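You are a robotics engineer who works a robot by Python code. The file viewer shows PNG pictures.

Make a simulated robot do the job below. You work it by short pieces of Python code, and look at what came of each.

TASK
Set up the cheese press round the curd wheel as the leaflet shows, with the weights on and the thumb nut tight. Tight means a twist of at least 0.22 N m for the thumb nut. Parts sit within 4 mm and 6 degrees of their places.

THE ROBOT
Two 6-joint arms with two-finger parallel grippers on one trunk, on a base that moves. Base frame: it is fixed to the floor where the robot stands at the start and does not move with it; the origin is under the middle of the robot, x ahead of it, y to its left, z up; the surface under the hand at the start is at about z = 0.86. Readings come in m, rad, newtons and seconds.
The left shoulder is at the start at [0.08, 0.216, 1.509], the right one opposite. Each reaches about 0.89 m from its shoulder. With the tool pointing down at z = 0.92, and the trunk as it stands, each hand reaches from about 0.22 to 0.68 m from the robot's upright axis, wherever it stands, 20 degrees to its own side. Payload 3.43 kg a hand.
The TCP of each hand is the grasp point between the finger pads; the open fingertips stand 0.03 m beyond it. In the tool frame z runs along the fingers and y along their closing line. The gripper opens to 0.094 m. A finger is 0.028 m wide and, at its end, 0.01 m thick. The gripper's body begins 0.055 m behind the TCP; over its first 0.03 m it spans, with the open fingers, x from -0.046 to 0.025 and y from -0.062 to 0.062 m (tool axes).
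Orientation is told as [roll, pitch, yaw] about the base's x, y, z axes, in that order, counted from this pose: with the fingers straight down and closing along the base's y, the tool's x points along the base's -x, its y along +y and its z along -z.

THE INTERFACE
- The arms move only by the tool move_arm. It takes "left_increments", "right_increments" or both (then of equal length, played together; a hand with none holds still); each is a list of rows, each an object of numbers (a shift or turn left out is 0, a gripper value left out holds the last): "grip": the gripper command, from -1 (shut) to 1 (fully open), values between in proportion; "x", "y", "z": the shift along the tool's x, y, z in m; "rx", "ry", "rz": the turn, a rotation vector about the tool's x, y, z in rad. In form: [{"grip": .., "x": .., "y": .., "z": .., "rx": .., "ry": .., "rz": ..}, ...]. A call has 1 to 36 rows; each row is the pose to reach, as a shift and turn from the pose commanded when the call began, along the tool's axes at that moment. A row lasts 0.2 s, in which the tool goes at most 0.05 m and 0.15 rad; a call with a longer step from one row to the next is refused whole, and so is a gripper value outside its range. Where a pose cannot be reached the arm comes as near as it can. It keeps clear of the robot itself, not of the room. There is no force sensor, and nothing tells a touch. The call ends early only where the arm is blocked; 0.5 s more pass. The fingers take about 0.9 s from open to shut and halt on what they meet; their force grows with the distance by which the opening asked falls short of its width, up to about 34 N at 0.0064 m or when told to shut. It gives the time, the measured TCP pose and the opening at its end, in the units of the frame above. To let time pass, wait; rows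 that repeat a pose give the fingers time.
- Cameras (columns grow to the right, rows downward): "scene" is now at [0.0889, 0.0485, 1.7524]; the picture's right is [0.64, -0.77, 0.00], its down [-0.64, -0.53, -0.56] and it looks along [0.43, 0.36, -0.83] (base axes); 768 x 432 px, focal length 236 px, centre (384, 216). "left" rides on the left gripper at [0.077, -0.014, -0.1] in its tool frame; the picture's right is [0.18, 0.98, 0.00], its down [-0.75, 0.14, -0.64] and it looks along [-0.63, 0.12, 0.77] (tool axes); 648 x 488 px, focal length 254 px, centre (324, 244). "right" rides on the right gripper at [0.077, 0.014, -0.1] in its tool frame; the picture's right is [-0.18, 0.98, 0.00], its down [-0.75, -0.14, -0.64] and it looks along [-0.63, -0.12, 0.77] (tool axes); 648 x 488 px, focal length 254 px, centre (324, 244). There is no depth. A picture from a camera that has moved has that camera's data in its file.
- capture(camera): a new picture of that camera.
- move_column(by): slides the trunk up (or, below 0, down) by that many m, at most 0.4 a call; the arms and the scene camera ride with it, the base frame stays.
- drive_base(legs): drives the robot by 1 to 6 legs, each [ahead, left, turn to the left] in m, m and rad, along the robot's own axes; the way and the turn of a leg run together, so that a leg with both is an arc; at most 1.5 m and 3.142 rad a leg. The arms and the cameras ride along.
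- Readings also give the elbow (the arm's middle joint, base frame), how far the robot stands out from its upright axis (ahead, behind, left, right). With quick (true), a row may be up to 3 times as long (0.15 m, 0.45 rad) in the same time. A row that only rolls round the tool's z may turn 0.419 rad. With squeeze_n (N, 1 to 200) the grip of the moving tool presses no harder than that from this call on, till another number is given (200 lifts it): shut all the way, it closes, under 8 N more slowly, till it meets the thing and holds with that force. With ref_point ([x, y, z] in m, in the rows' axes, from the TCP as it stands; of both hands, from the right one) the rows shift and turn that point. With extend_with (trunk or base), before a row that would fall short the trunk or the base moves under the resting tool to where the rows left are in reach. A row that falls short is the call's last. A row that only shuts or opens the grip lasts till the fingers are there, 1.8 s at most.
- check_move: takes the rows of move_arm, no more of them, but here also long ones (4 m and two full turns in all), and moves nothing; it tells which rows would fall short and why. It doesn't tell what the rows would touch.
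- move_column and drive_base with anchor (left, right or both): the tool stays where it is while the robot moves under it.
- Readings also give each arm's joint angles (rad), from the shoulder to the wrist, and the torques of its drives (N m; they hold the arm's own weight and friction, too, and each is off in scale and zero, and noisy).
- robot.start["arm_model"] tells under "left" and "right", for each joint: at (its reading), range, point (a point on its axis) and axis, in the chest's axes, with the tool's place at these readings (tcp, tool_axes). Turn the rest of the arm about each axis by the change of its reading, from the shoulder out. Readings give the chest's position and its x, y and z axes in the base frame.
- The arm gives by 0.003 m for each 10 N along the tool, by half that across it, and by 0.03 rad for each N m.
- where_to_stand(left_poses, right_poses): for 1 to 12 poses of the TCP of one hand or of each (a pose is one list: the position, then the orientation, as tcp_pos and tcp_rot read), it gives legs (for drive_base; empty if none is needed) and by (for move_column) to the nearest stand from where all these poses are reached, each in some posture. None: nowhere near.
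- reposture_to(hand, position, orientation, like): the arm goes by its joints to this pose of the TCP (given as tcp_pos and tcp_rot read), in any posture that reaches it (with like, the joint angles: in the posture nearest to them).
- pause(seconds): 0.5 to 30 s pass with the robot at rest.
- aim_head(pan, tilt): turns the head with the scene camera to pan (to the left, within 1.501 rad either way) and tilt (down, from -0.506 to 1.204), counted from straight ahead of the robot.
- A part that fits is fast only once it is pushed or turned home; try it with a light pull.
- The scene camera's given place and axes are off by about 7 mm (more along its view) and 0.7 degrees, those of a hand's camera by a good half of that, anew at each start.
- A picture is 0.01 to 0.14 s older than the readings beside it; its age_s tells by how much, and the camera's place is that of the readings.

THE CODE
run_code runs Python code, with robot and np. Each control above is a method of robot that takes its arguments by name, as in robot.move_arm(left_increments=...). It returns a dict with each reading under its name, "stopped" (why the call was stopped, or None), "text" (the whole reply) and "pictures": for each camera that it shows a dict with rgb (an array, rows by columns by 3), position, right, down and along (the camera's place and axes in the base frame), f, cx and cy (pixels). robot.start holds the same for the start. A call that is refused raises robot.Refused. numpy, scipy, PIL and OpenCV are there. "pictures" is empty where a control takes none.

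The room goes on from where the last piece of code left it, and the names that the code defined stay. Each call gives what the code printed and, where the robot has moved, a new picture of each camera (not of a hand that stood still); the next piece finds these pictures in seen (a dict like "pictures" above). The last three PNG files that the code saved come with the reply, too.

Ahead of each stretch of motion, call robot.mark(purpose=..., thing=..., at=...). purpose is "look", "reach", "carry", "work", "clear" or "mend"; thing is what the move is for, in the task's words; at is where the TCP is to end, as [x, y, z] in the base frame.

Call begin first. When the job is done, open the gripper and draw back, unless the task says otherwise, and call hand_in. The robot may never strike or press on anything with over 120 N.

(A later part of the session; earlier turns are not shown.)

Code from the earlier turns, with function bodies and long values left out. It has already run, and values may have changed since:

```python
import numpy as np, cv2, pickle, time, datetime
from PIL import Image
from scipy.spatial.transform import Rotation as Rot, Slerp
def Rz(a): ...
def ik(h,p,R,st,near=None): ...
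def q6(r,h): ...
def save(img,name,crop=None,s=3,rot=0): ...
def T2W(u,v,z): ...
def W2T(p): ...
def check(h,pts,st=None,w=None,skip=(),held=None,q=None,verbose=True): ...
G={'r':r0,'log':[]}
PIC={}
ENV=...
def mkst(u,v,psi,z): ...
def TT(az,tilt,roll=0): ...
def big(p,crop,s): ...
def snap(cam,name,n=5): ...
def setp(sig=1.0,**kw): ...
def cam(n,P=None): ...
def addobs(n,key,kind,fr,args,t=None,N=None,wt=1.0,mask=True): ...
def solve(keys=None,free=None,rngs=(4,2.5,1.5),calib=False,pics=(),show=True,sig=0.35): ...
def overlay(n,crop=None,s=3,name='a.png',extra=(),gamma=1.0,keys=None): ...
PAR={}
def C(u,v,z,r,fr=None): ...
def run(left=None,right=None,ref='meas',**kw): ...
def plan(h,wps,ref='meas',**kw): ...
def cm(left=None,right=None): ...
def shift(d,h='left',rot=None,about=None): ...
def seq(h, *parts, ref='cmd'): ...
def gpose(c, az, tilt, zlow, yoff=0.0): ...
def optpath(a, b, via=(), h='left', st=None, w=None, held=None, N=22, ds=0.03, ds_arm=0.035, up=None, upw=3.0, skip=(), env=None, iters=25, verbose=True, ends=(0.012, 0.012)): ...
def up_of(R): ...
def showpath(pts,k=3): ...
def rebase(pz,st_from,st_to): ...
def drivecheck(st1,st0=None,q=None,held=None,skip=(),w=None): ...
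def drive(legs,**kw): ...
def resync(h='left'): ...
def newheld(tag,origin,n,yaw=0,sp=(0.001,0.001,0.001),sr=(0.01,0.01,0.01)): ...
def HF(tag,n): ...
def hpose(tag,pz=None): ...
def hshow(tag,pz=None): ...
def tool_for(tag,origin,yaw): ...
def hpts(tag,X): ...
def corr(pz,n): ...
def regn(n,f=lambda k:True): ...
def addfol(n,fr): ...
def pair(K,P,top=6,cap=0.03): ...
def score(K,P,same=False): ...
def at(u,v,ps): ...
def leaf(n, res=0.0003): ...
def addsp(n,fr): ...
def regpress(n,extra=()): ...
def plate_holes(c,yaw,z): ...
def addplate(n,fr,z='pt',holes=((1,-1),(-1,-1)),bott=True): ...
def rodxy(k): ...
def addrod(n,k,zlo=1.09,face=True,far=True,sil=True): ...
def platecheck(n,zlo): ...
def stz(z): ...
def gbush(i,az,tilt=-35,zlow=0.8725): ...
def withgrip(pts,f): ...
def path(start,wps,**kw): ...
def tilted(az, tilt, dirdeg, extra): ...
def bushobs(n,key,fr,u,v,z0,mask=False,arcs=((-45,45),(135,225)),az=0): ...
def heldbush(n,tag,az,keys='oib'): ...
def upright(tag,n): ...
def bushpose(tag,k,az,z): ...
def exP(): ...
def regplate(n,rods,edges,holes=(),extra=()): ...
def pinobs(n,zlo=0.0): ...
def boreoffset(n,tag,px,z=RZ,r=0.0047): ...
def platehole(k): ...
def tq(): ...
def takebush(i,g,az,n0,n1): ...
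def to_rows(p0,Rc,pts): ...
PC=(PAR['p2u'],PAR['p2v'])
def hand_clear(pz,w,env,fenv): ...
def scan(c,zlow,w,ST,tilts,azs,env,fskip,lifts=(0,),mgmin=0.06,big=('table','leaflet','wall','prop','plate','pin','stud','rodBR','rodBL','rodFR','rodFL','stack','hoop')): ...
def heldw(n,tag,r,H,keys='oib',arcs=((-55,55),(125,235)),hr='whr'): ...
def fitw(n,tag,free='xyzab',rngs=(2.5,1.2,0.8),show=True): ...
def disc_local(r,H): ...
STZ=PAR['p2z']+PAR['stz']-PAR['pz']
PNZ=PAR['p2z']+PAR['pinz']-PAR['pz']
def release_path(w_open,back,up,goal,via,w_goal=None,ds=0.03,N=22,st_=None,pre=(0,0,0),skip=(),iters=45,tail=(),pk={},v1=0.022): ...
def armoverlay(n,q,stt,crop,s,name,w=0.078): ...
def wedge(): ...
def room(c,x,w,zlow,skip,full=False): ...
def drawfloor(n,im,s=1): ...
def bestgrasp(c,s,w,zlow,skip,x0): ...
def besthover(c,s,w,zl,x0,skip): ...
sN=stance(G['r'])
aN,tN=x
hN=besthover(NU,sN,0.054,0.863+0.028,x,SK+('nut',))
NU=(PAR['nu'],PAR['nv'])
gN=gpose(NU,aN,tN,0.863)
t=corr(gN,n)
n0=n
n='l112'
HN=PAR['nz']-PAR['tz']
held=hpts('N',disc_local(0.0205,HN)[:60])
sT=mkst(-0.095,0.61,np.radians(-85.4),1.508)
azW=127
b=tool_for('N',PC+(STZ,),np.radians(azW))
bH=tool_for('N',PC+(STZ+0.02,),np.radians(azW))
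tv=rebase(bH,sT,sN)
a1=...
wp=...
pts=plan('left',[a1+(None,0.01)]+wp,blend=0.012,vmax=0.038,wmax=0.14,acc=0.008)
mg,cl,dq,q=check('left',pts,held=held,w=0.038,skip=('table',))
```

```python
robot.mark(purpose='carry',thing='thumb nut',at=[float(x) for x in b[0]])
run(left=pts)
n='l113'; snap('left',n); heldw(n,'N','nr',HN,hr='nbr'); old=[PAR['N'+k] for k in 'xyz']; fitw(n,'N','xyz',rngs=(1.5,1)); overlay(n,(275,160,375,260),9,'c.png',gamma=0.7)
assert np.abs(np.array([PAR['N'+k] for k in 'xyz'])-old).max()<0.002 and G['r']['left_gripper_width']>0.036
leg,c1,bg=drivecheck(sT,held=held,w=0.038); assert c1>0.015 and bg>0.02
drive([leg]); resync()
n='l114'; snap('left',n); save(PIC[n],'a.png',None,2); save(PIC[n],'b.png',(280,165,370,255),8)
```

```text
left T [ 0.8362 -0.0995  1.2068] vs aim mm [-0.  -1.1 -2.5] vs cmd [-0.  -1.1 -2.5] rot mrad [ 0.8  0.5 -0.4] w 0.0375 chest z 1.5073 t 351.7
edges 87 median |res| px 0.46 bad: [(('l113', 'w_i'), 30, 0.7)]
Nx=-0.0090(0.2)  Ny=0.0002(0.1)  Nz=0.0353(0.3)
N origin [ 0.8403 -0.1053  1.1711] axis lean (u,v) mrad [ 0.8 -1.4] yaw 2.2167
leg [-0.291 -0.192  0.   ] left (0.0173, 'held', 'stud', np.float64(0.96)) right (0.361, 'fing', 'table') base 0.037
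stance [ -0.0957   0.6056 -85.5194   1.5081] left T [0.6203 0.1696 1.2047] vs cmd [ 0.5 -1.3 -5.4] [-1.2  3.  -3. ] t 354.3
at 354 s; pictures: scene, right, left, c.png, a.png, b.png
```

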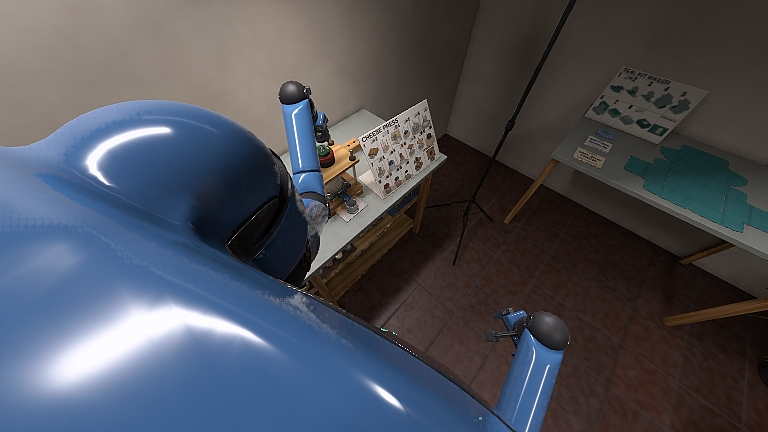

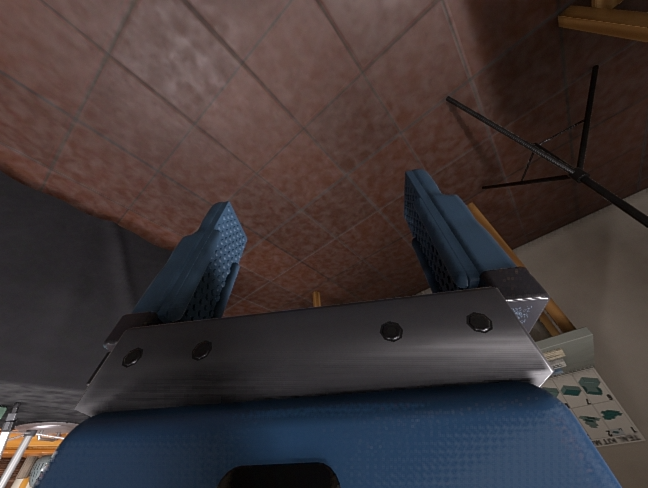

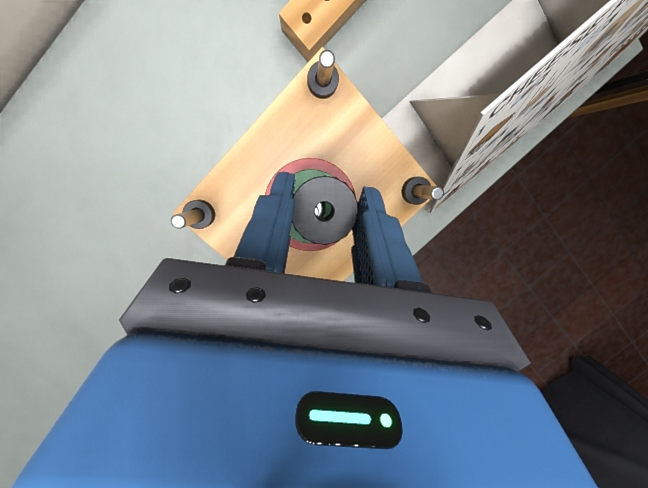

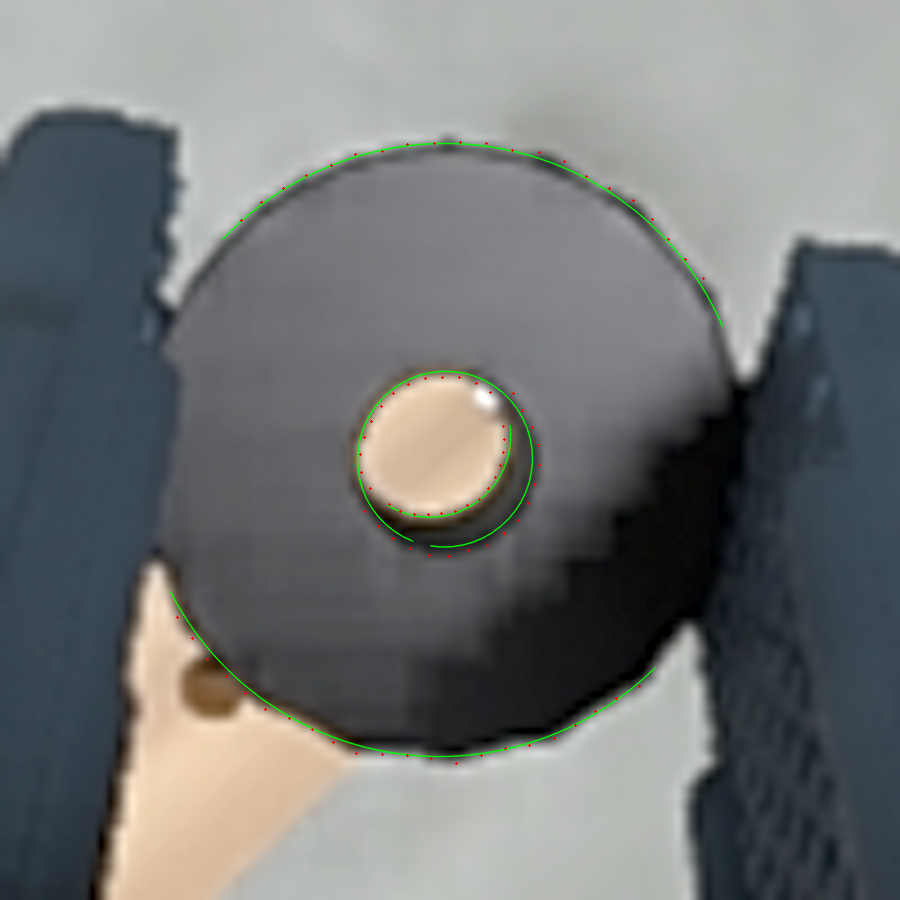

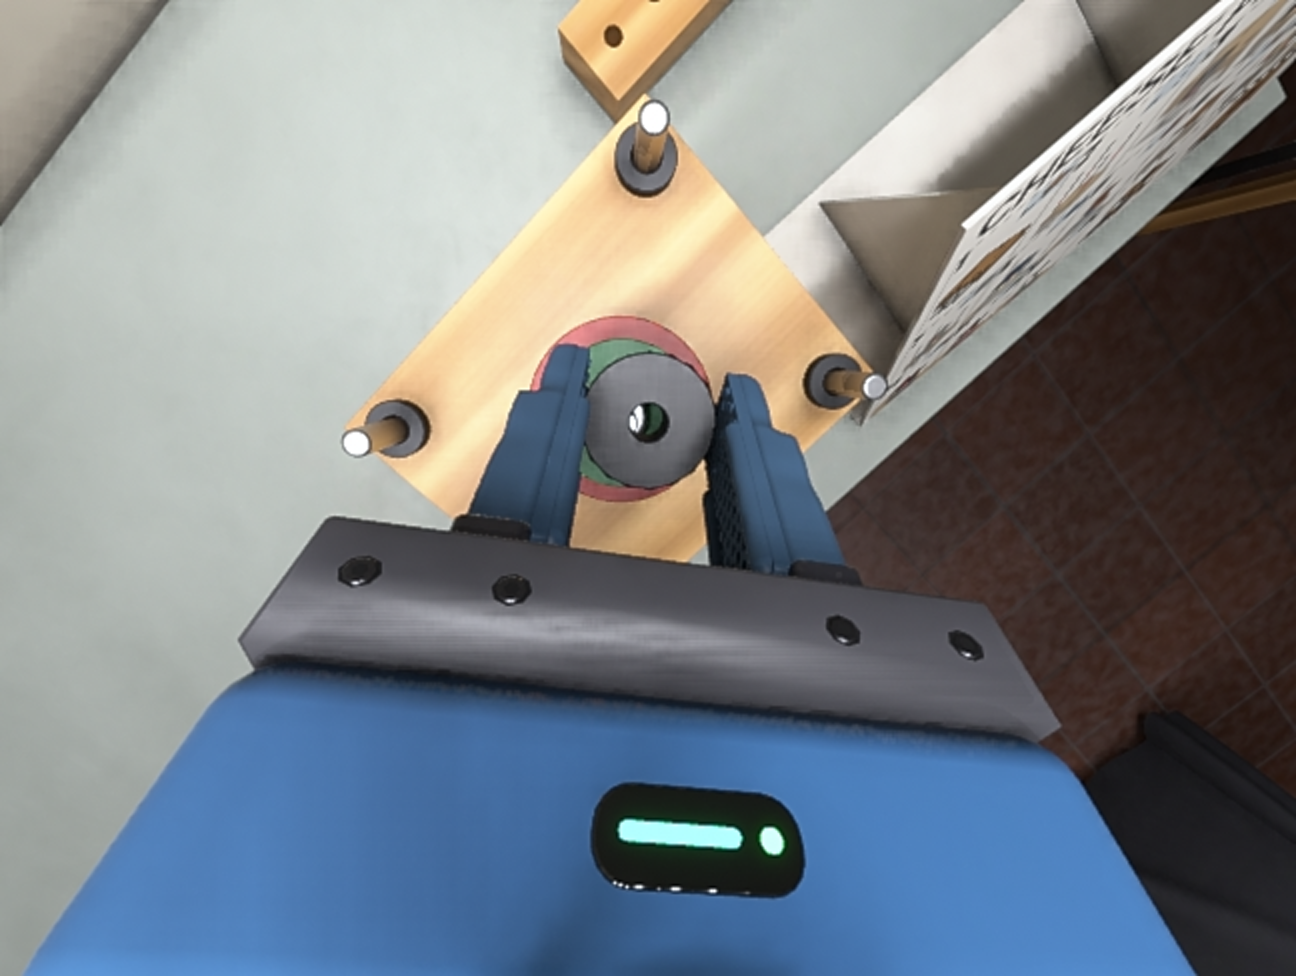

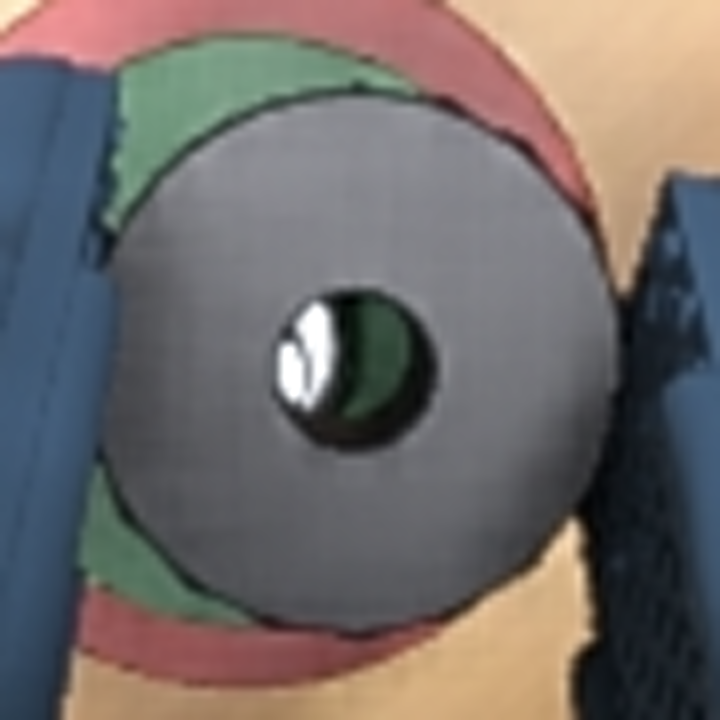

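```python
m='l109'; regplate(m,['BR','FR'],[('R',-0.05,0.05),('B',-0.07,0.06),('F',-0.06,-0.03)]); regn(m)
setp(g2u=(PC[0],0.001),g2v=(PC[1],0.001),g2z=(1.134,0.002),r2u=(PC[0],0.001),r2v=(PC[1],0.001),r2z=(1.119,0.002),s2u=(PC[0],0.001),s2v=(PC[1],0.001),s2r=(0.0082,0.0004),s3r=(0.0045,0.0004))
GN2=('g2u','g2v','g2z','grr2'); RD2=('r2u','r2v','r2z','redr')
addobs(m,'g2','circ',None,GN2,N=40); addobs(m,'r2','circ',None,RD2,N=40); addobs(m,'s2','circ',None,('s2u','s2v',PNZ,'s2r'),N=24,mask=False)
solve(lambda k:k[0]==m and k[1] in('g2','r2','s2'),free=['g2u','g2v','g2z','r2u','r2v','r2z','s2u','s2v','s2r'],rngs=(2,1.2,0.8))
overlay(m,(270,150,370,250),8,'c.png',extra=[C(PAR['s2u'],PAR['s2v'],STZ,0.0047)])
def regtop(n,rods=('BR','FR','BL'),arcs=(-75,40),edges=[('R',-0.05,0.05),('B',-0.07,0.06),('F',-0.06,-0.03),('L',-0.0,0.05)]):
    regplate(n,list(rods),edges)
    c=cam(n); a=np.degrees(np.arctan2(*W2T(-c['down'])[1::-1]))
    addobs(n,'g2','circ',None,GN2,(a-arcs[1],a-arcs[0]),N=20); addobs(n,'r2','circ',None,RD2,(a-50,a+50),N=24); addobs(n,'r2b','circ',None,RD2,(a+140,a+220),N=20)
    regn(n,lambda k:k[:2]!='w_' and k!='q')
regtop(n,arcs=(-25,10)); heldw(n,'N','nr',HN,hr='nbr',keys='o'); fitw(n,'N','xy',rngs=(1.5,0.8))
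SC_=np.array([PAR['s2u'],PAR['s2v']]); o=hpose('N',n)[0]; print('to go',(SC_-o[:2])*1000,o[2]-STZ)
overlay(n,(280,165,370,255),8,'a.png',gamma=0.8,extra=[C(*SC_,PNZ,PAR['s2r']),C(*SC_,STZ,0.0047)]); overlay(n,(160,40,460,300),3,'b.png')
```

```text
registered l109 120 edges, med 0.39 [-0.3, 0.5, 2.9, 3.3, 2.1, 0.3] bad ['RBRa', 'PR']
edges 104 median |res| px 0.13 bad: []
g2u=0.6256(0.2)  g2v=0.1713(0.2)  g2z=1.1311(0.7)  r2u=0.6251(0.1)  r2v=0.1715(0.1)  r2z=1.1218(0.5)  s2r=0.0085(0.1)  s2u=0.6249(0.1)  s2v=0.1716(0.1)
registered l114 208 edges, med 0.31 [-0.5, 0.3, 3.1, 1.2, 1.8, -1.5] bad ['RBRa', 'RFRs-1']
edges 42 median |res| px 0.51 bad: []
Nx=-0.0089(0.1)  Ny=-0.0002(0.1)
N origin [0.6242 0.1644 1.1721] axis lean (u,v) mrad [ 4.2 -4. ] yaw 2.2112
to go [0.6242 7.2422] 0.019116755049963796
at 354 s; pictures: c.png, a.png, b.png
```

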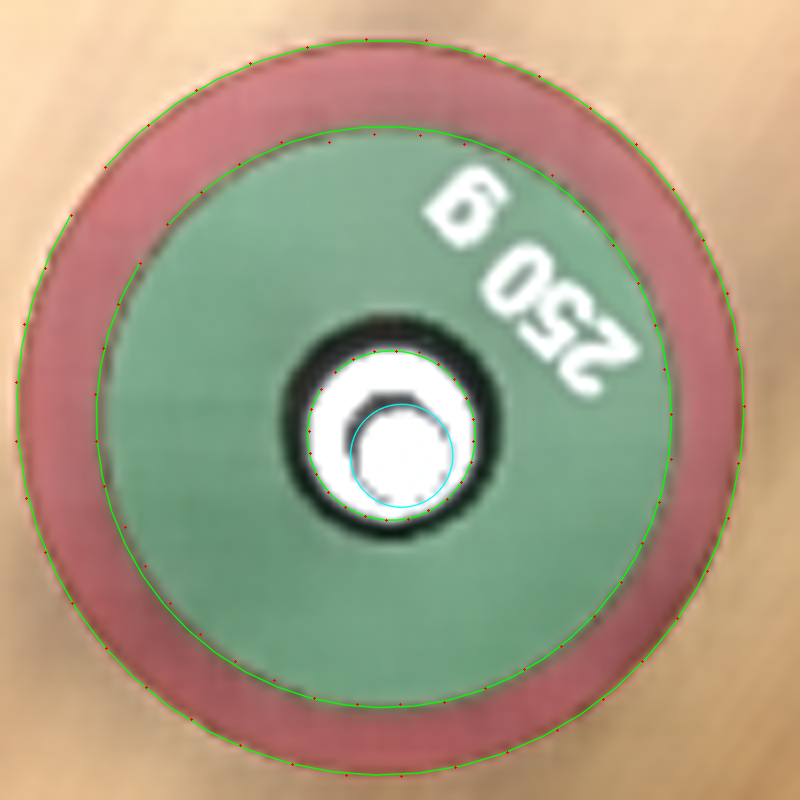

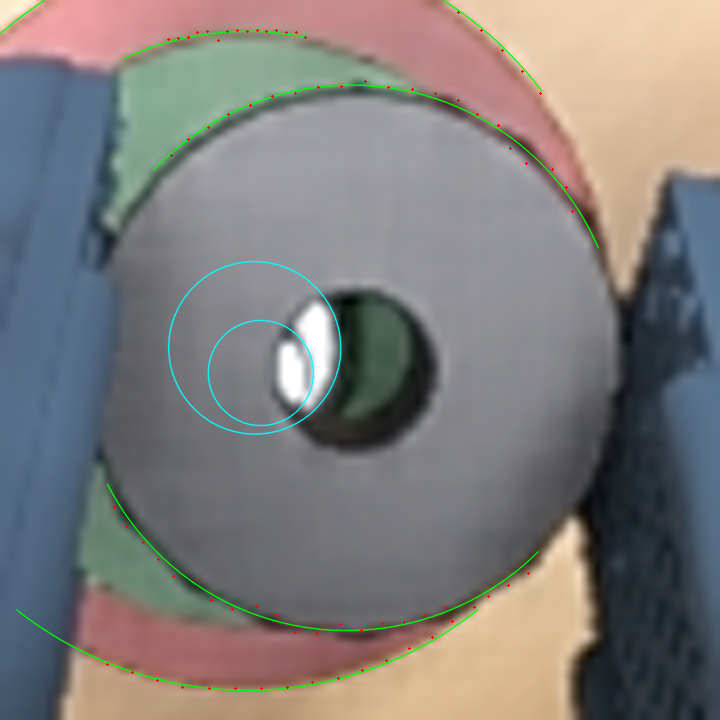

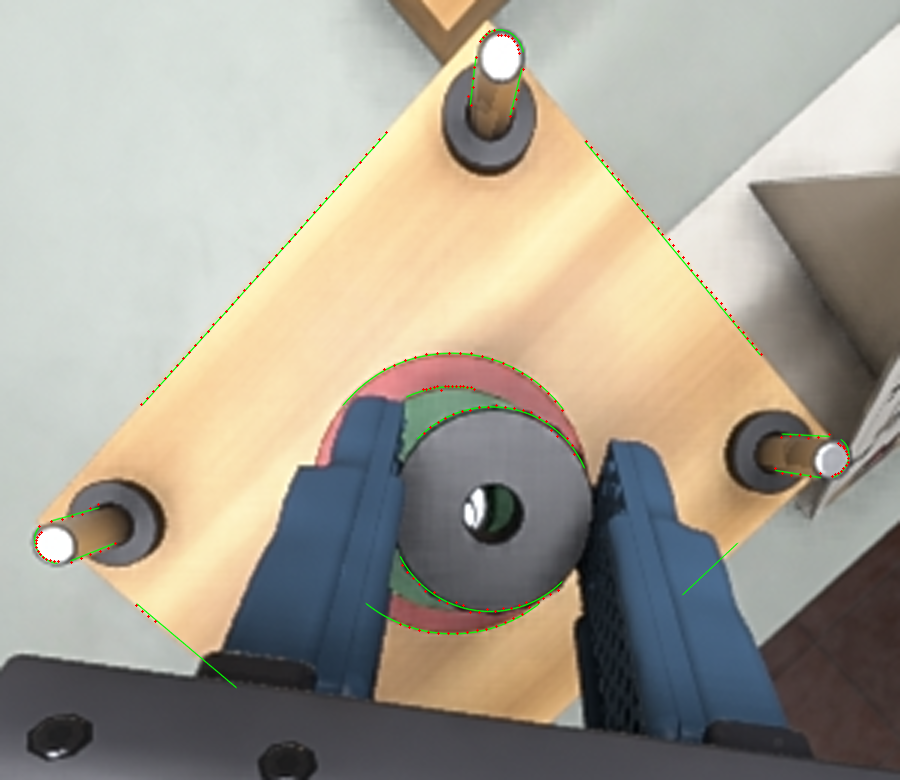

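```python
pts=plan('left',[shift([0.0006,0.0072,-0.007])+(None,0.006),shift([0.0006,0.0072,-0.0135])+(None,0.005)],blend=0.003)
run(left=pts); tq()
n='l115'; snap('left',n); regtop(n,arcs=(-30,30)); heldw(n,'N','nr',HN,hr='nbr',keys='o'); hshow('N',n)
o=hpose('N',n)[0]; print('to go',(SC_-o[:2])*1000,o[2]-STZ)
overlay(n,(300,188,348,236),16,'a.png',gamma=0.8,extra=[C(*SC_,STZ,0.0047),('circ',HF('N',n),(0,0,0,'nbr')),('circ',HF('N',n),(0,0,HN,'nbr'))]); overlay(n,(160,20,480,300),3,'b.png'); save(PIC[n],'c.png',(300,188,348,236),16)
```

```text
left T [0.6175 0.1793 1.1937] vs aim mm [-3.2  2.   0.4] vs cmd [-3.2  2.   0.4] rot mrad [ 0.6 -2.8  0.5] w 0.0375 chest z 1.5073 t 355.4
torques [-0.4, 16.57, 0.58, 6.52, 0.09, 0.27, 0.03] before [-0.36, 17.87, 0.06, 6.18, 0.12, 0.21, 0.02]
registered l115 232 edges, med 0.31 [0.7, 0.8, 2.5, 0.5, -0.2, -1.1] bad ['RBRa', 'RBLs1', 'RBLs-1']
N origin [0.6229 0.1741 1.1605] axis lean (u,v) mrad [-1.3 -1.4] yaw 2.2129
to go [ 2.0022 -2.4661] 0.007539195649088448
at 355 s; pictures: scene, left, a.png, b.png, c.png
```

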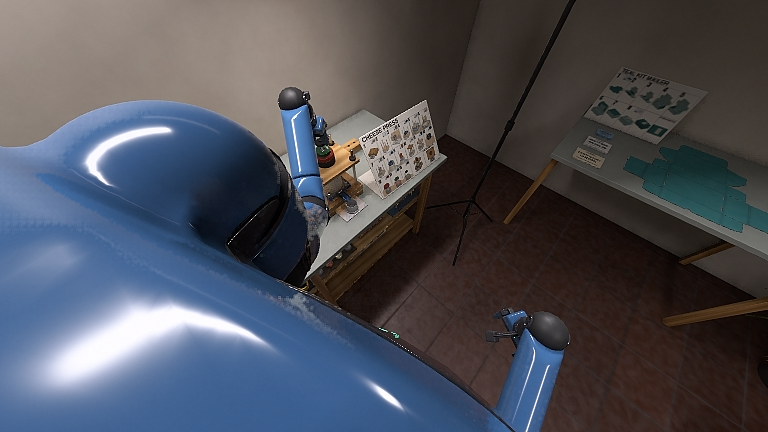

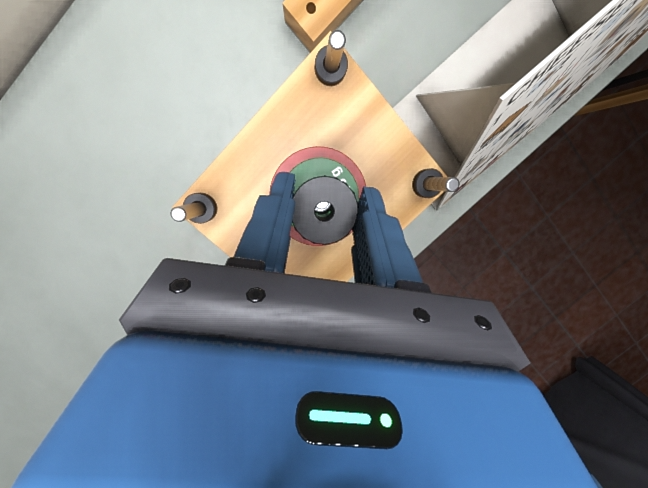

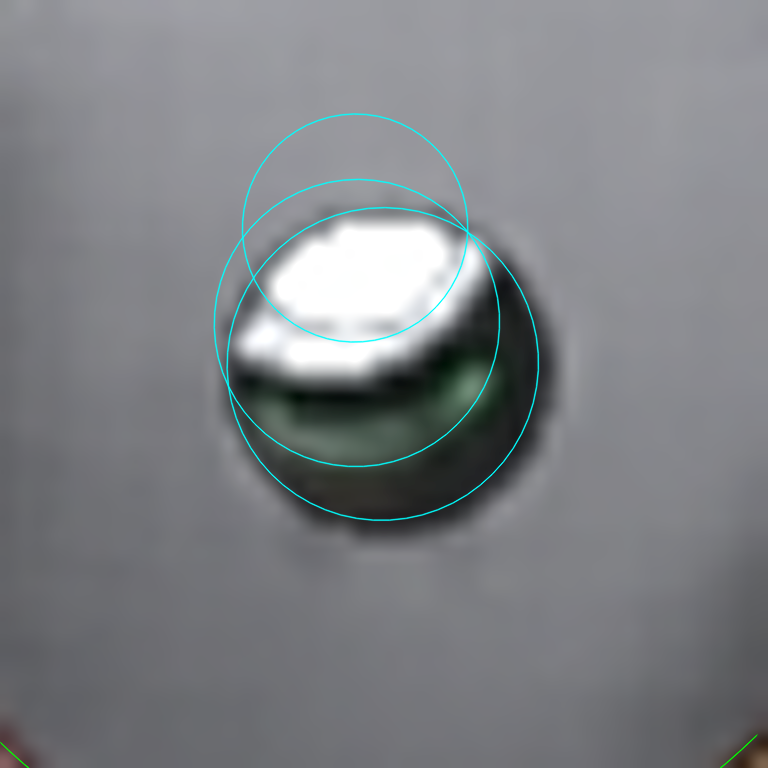

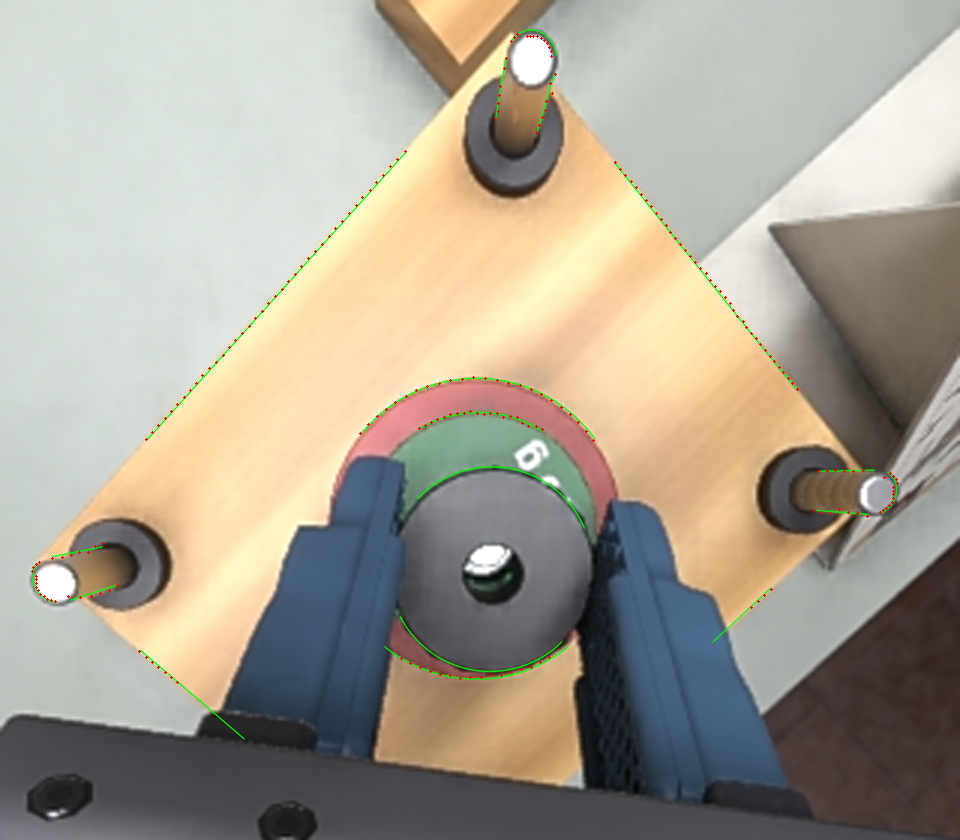

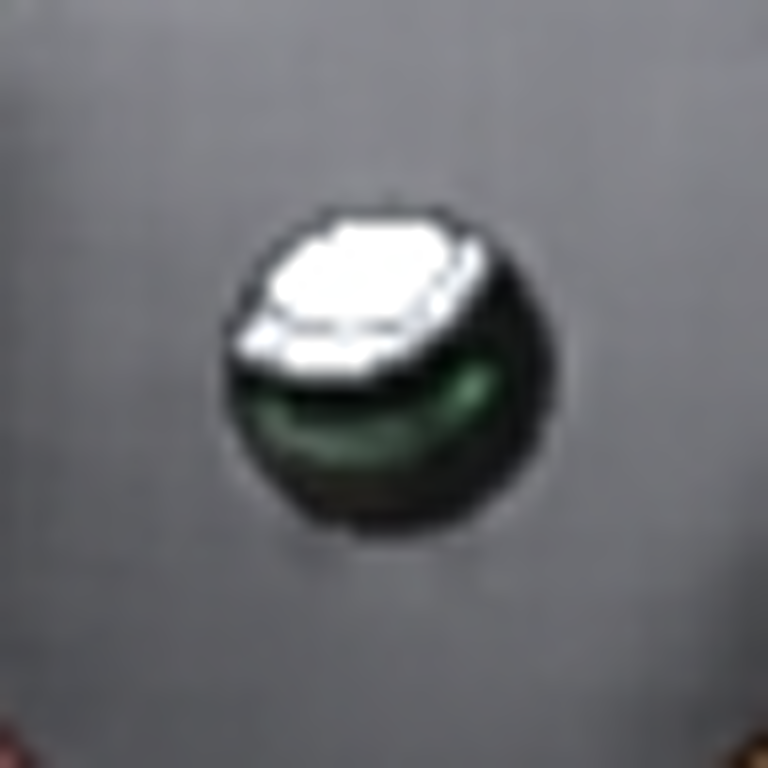

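```python
def nutlook(n,arcs=(-30,30)):
    snap('left',n); regtop(n,arcs=arcs); heldw(n,'N','nr',HN,hr='nbr',keys='o'); hshow('N',n)
    o=hpose('N',n)[0]; print('to go',(SC_-o[:2])*1000,'bottom over stud end %.4f'%(o[2]-STZ))
    a=overlay(n,(300,188,348,236),12,None,gamma=0.8,extra=[C(*SC_,STZ,0.0047),('circ',HF('N',n),(0,0,0,'nbr')),('circ',HF('N',n),(0,0,HN,'nbr'))])
    Image.fromarray(np.hstack([a,big(PIC[n],(300,188,348,236),12)])).save('a.png'); return o
setp(Nx=(PAR['Nx']-0.0003,0.0003),Ny=(PAR['Ny']+0.0002,0.0003))
pts=plan('left',[shift([0.0021,-0.0026,-0.0035])+(None,0.003)],blend=0.003)
run(left=pts); tq()
o=nutlook('l116')
```

```text
left T [0.6208 0.1764 1.1909] vs aim mm [-2.   1.7  1.1] vs cmd [-2.   1.7  1.1] rot mrad [-0.3 -0.  -1.8] w 0.0375 chest z 1.508 t 355.9
torques [-0.85, 17.3, 0.19, 6.6, 0.11, 0.39, 0.02] before [-0.4, 16.57, 0.58, 6.52, 0.09, 0.27, 0.03]
registered l116 232 edges, med 0.43 [-0.5, 0.8, 1.8, 2.6, 2.5, -0.9] bad ['RBRa', 'PL']
N origin [0.6247 0.1719 1.1569] axis lean (u,v) mrad [ 3.1 -5.2] yaw 2.2109
to go [ 0.2039 -0.22  ] bottom over stud end 0.0039
at 356 s; pictures: scene, left, a.png
```

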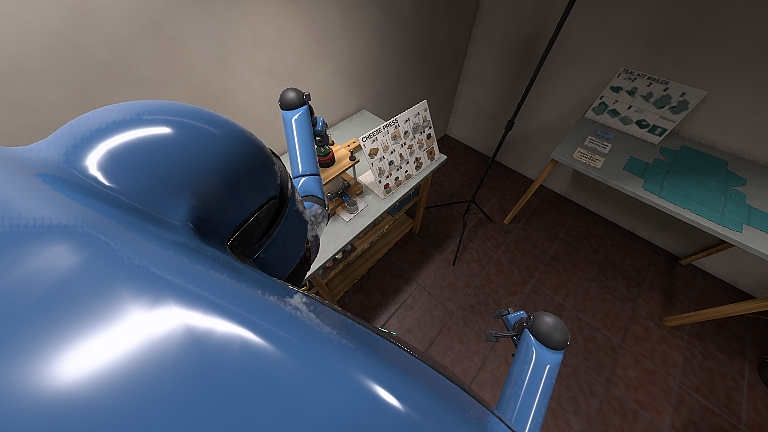

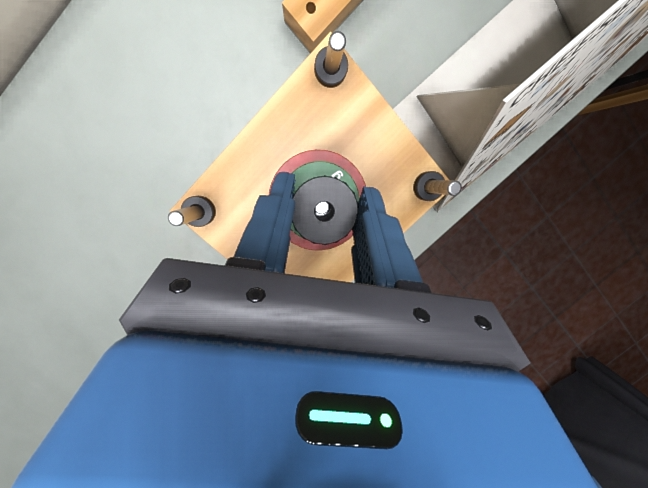

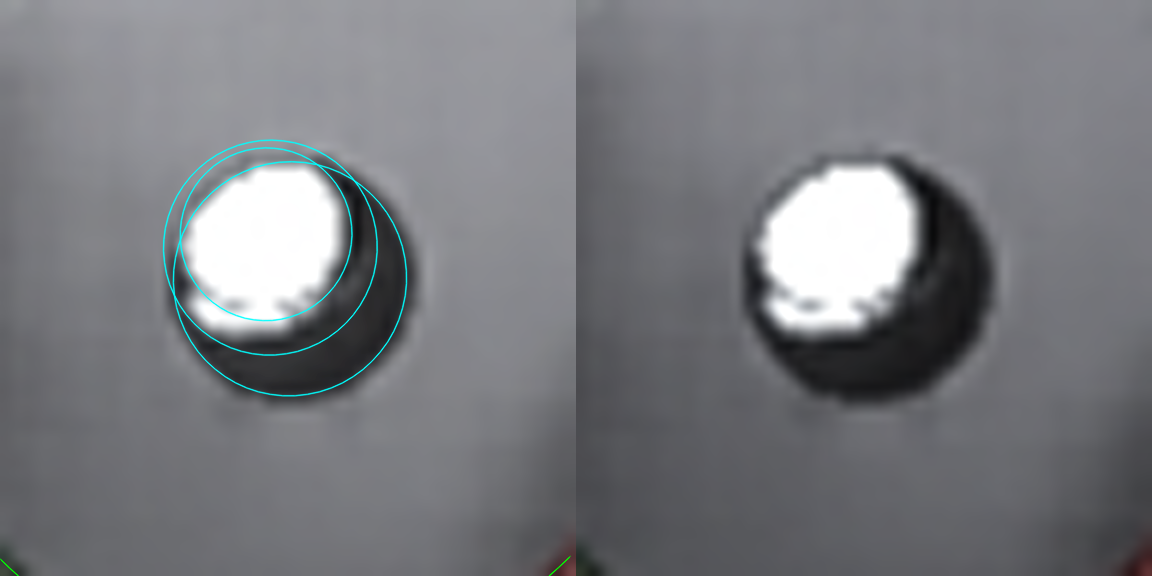

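```python
pts=plan('left',[shift([0.0003,-0.0004,-0.0075])+(None,0.002)],blend=0.003)
run(left=pts); tq()
o=nutlook('l117')
```

```text
left T [0.6223 0.1749 1.1839] vs aim mm [-0.7  0.6  1.6] vs cmd [-0.7  0.6  1.6] rot mrad [ 2.2 -1.6  0.5] w 0.0375 chest z 1.508 t 357.0
torques [-1.14, 16.82, 0.12, 6.56, 0.2, 0.26, 0.03] before [-0.85, 17.3, 0.19, 6.6, 0.11, 0.39, 0.02]
registered l117 230 edges, med 0.38 [-1.1, 0.8, 0.8, 3.1, 2.5, -1.2] bad ['r2', 'r2b']
N origin [0.6257 0.1705 1.1489] axis lean (u,v) mrad [ 1.6 -6.1] yaw 2.2125
to go [-0.8353  1.0931] bottom over stud end -0.0041
at 357 s; pictures: scene, left, a.png
```

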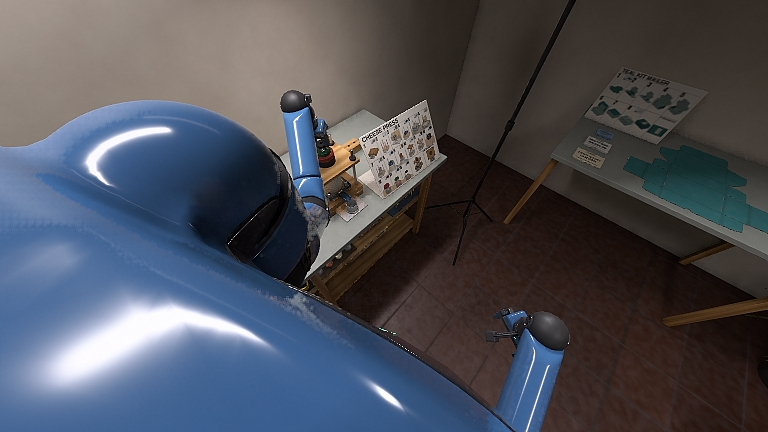

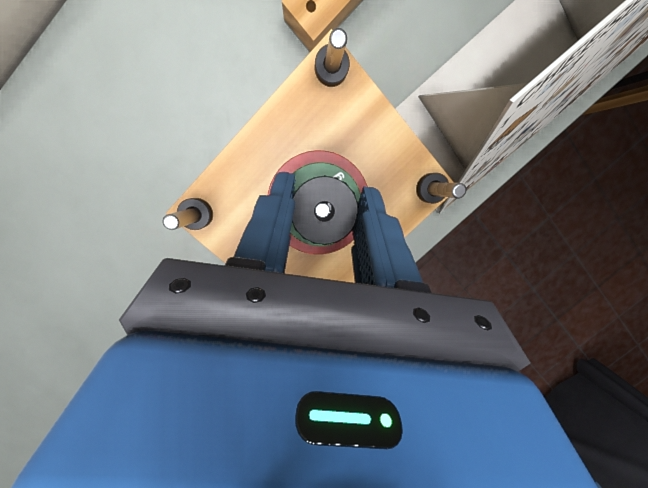

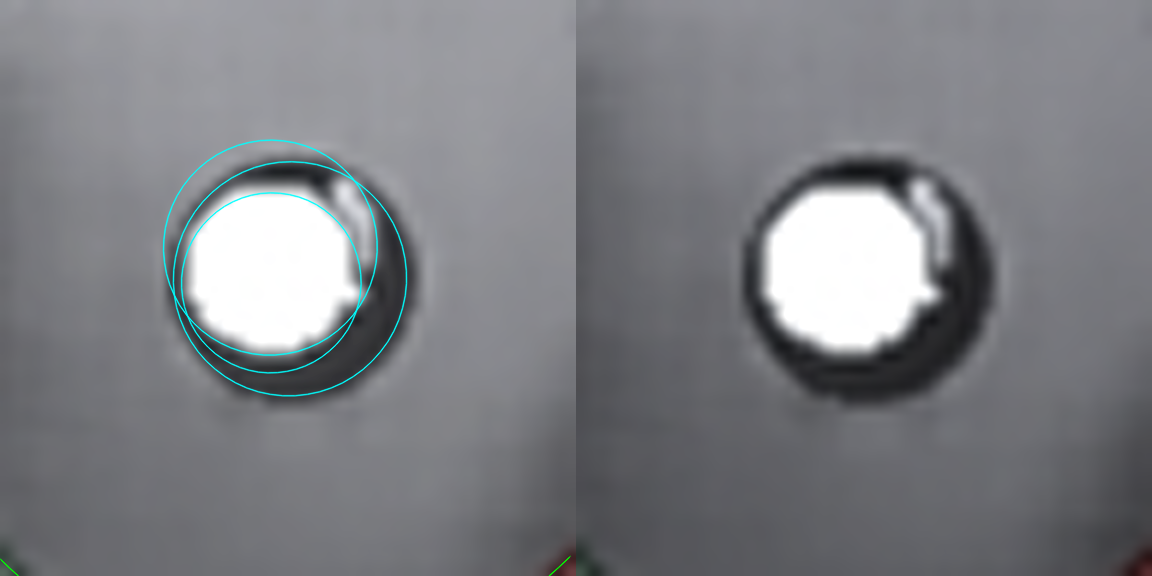

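```python
pts=plan('left',[shift([-0.0004,0.0005,-0.004])+(None,0.002)],blend=0.003)
run(left=pts); tq()
o=nutlook('l118')
```

```text
left T [0.6205 0.1771 1.1793] vs aim mm [-2.1  2.3  1. ] vs cmd [-2.1  2.3  1. ] rot mrad [ 0.8 -1.5  0.1] w 0.0375 chest z 1.5079 t 357.9
torques [-0.51, 16.44, 0.35, 6.2, 0.18, 0.33, 0.01] before [-1.14, 16.82, 0.12, 6.56, 0.2, 0.26, 0.03]
registered l118 235 edges, med 0.34 [0.7, -0.5, 1.0, 5.4, 1.6, -0.9] bad ['r2b']
N origin [0.6251 0.1709 1.1445] axis lean (u,v) mrad [ 0.2 -6.2] yaw 2.2124
to go [-0.2426  0.7175] bottom over stud end -0.0085
at 358 s; pictures: scene, left, a.png
```

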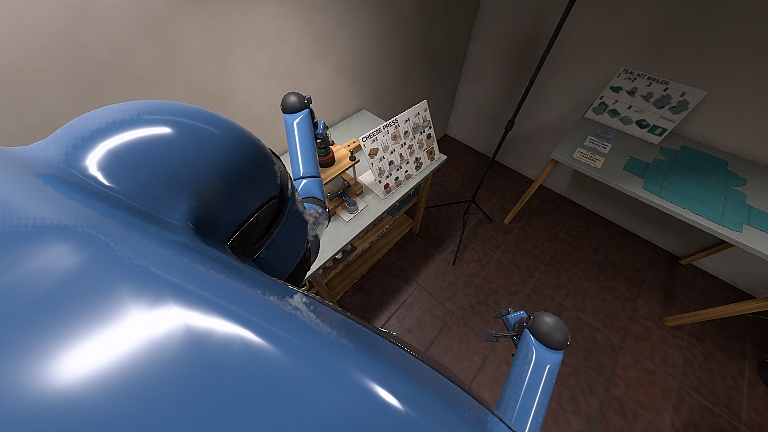

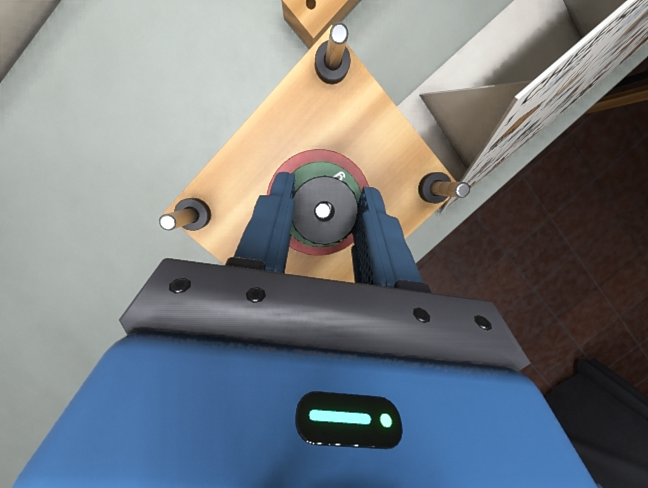

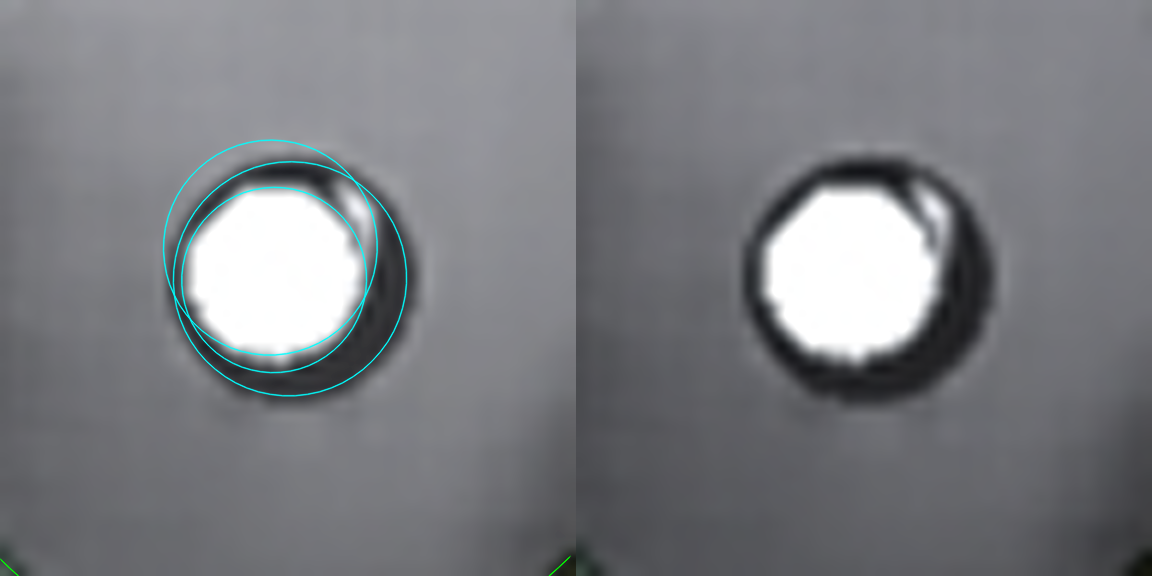

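```python
pts=plan('left',[shift([0,0.0002,-0.006])+(None,0.002)],blend=0.003)
run(left=pts); tq()
o=nutlook('l119')
```

```text
left T [0.6203 0.1778 1.1761] vs aim mm [-2.4  2.8  3.8] vs cmd [-2.4  2.8  3.8] rot mrad [ 1.4 -2.2 -0.5] w 0.0375 chest z 1.508 t 358.8
torques [-1.24, 14.92, 0.32, 5.07, 0.22, 0.05, -0.03] before [-0.51, 16.44, 0.35, 6.2, 0.18, 0.33, 0.01]
registered l119 235 edges, med 0.25 [0.6, -0.8, 1.3, 6.7, 0.8, -1.5] bad ['RBRa', 'r2b']
N origin [0.6248 0.1714 1.1416] axis lean (u,v) mrad [-3.1 -7.9] yaw 2.2121
to go [0.1054 0.2643] bottom over stud end -0.0113
at 359 s; pictures: scene, left, a.png
```

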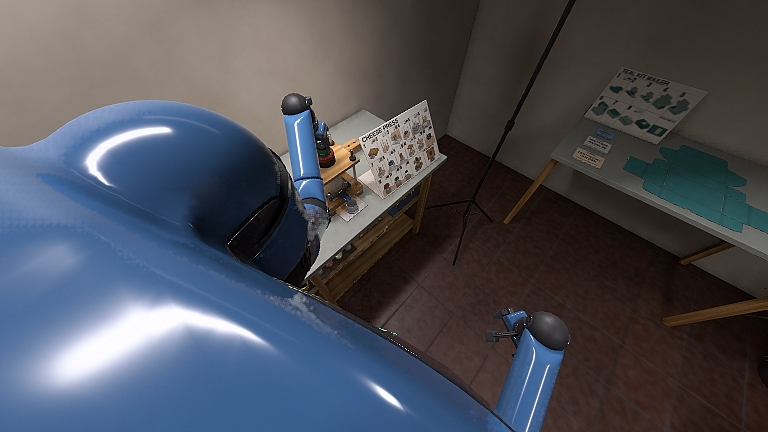

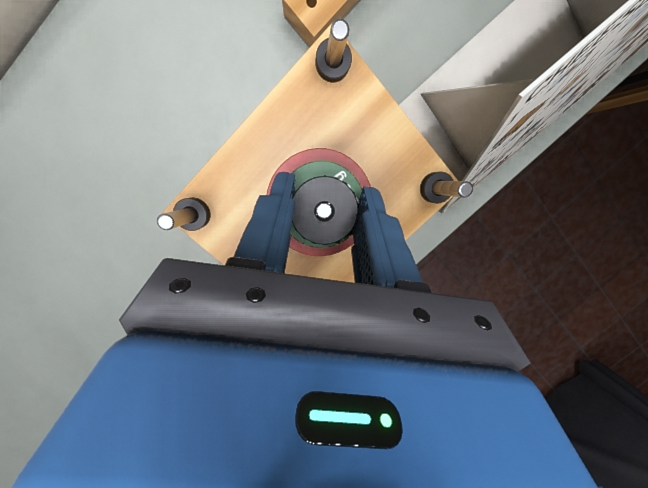

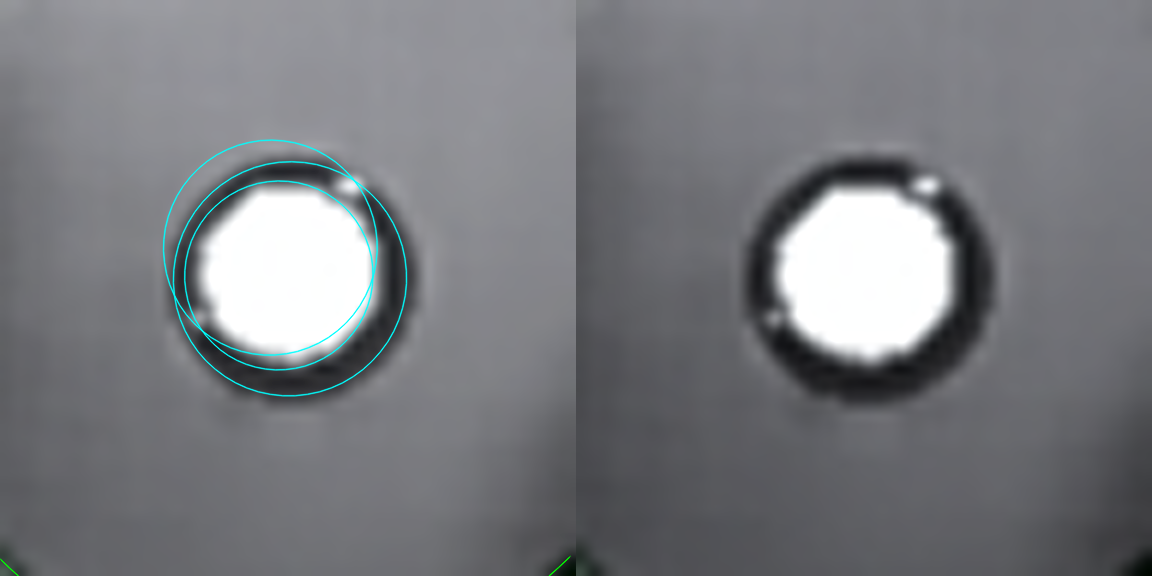

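```python
def about(pz,c,ang,dz=0):
    Q=Rz(ang); return c+Q@(pz[0]-c)+[0,0,dz],Q@pz[1]
pc=G['cmd']['left']; oc=T2W(*hpose('N',pc)[0]); print(W2T(oc))
A=np.radians(-78); ss=np.cumsum([0.05,0.09]+[0.13]*9+[0.07,0.03]); ss=ss/ss[-1]
pts=[about(pc,oc,A*s,-0.0003*s)+(-1.0,) for s in ss]
mg,cl,dq,q=check('left',pts,w=0.038,skip=(('fing','stud'),)); cm(pts); print(q)
assert mg>0.06
robot.mark(purpose='work',thing='thumb nut',at=[float(x) for x in pts[-1][0]])
run(left=pts,squeeze_n=10); tq()
n='l120'; snap('left',n); save(PIC[n],'b.png',None,2); save(PIC[n],'a.png',(280,165,370,255),8)
c_=robot.capture(camera='left'); print([k for k in c_ if k!='pictures'])
```

```text
[0.6267 0.1693 1.1366]
left rows 13 joint margin (0.191, 10, array([ 1.0023,  0.9514,  0.8263,  0.456 , -1.8165,  1.5453])) max dq (0.14, 10) 
  clear [(0.0049, 'fing', 'green', 9), (0.0049, 'fing', 'pin', 10), (0.0194, 'fing', 'red', 9), (0.0364, 'fing', 'black', 9), (0.0669, 'fing', 'plate', 9)]
every row is in reach
[ 0.9997  0.9979  0.733   0.4472 -1.8147  1.4386]
left T [0.6297 0.1775 1.175 ] vs aim mm [-1.8  3.   3. ] vs cmd [-1.8  3.   3. ] rot mrad [-4.3  1.5 -0.5] w 0.0384 chest z 1.5079 t 361.7
torques [-0.34, 18.69, 0.53, 5.34, 0.08, -0.07, -0.06] before [-1.24, 14.92, 0.32, 5.07, 0.22, 0.05, -0.03]
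['stopped', 'text', 'taken']
at 362 s; pictures: scene, left, b.png, a.png
```

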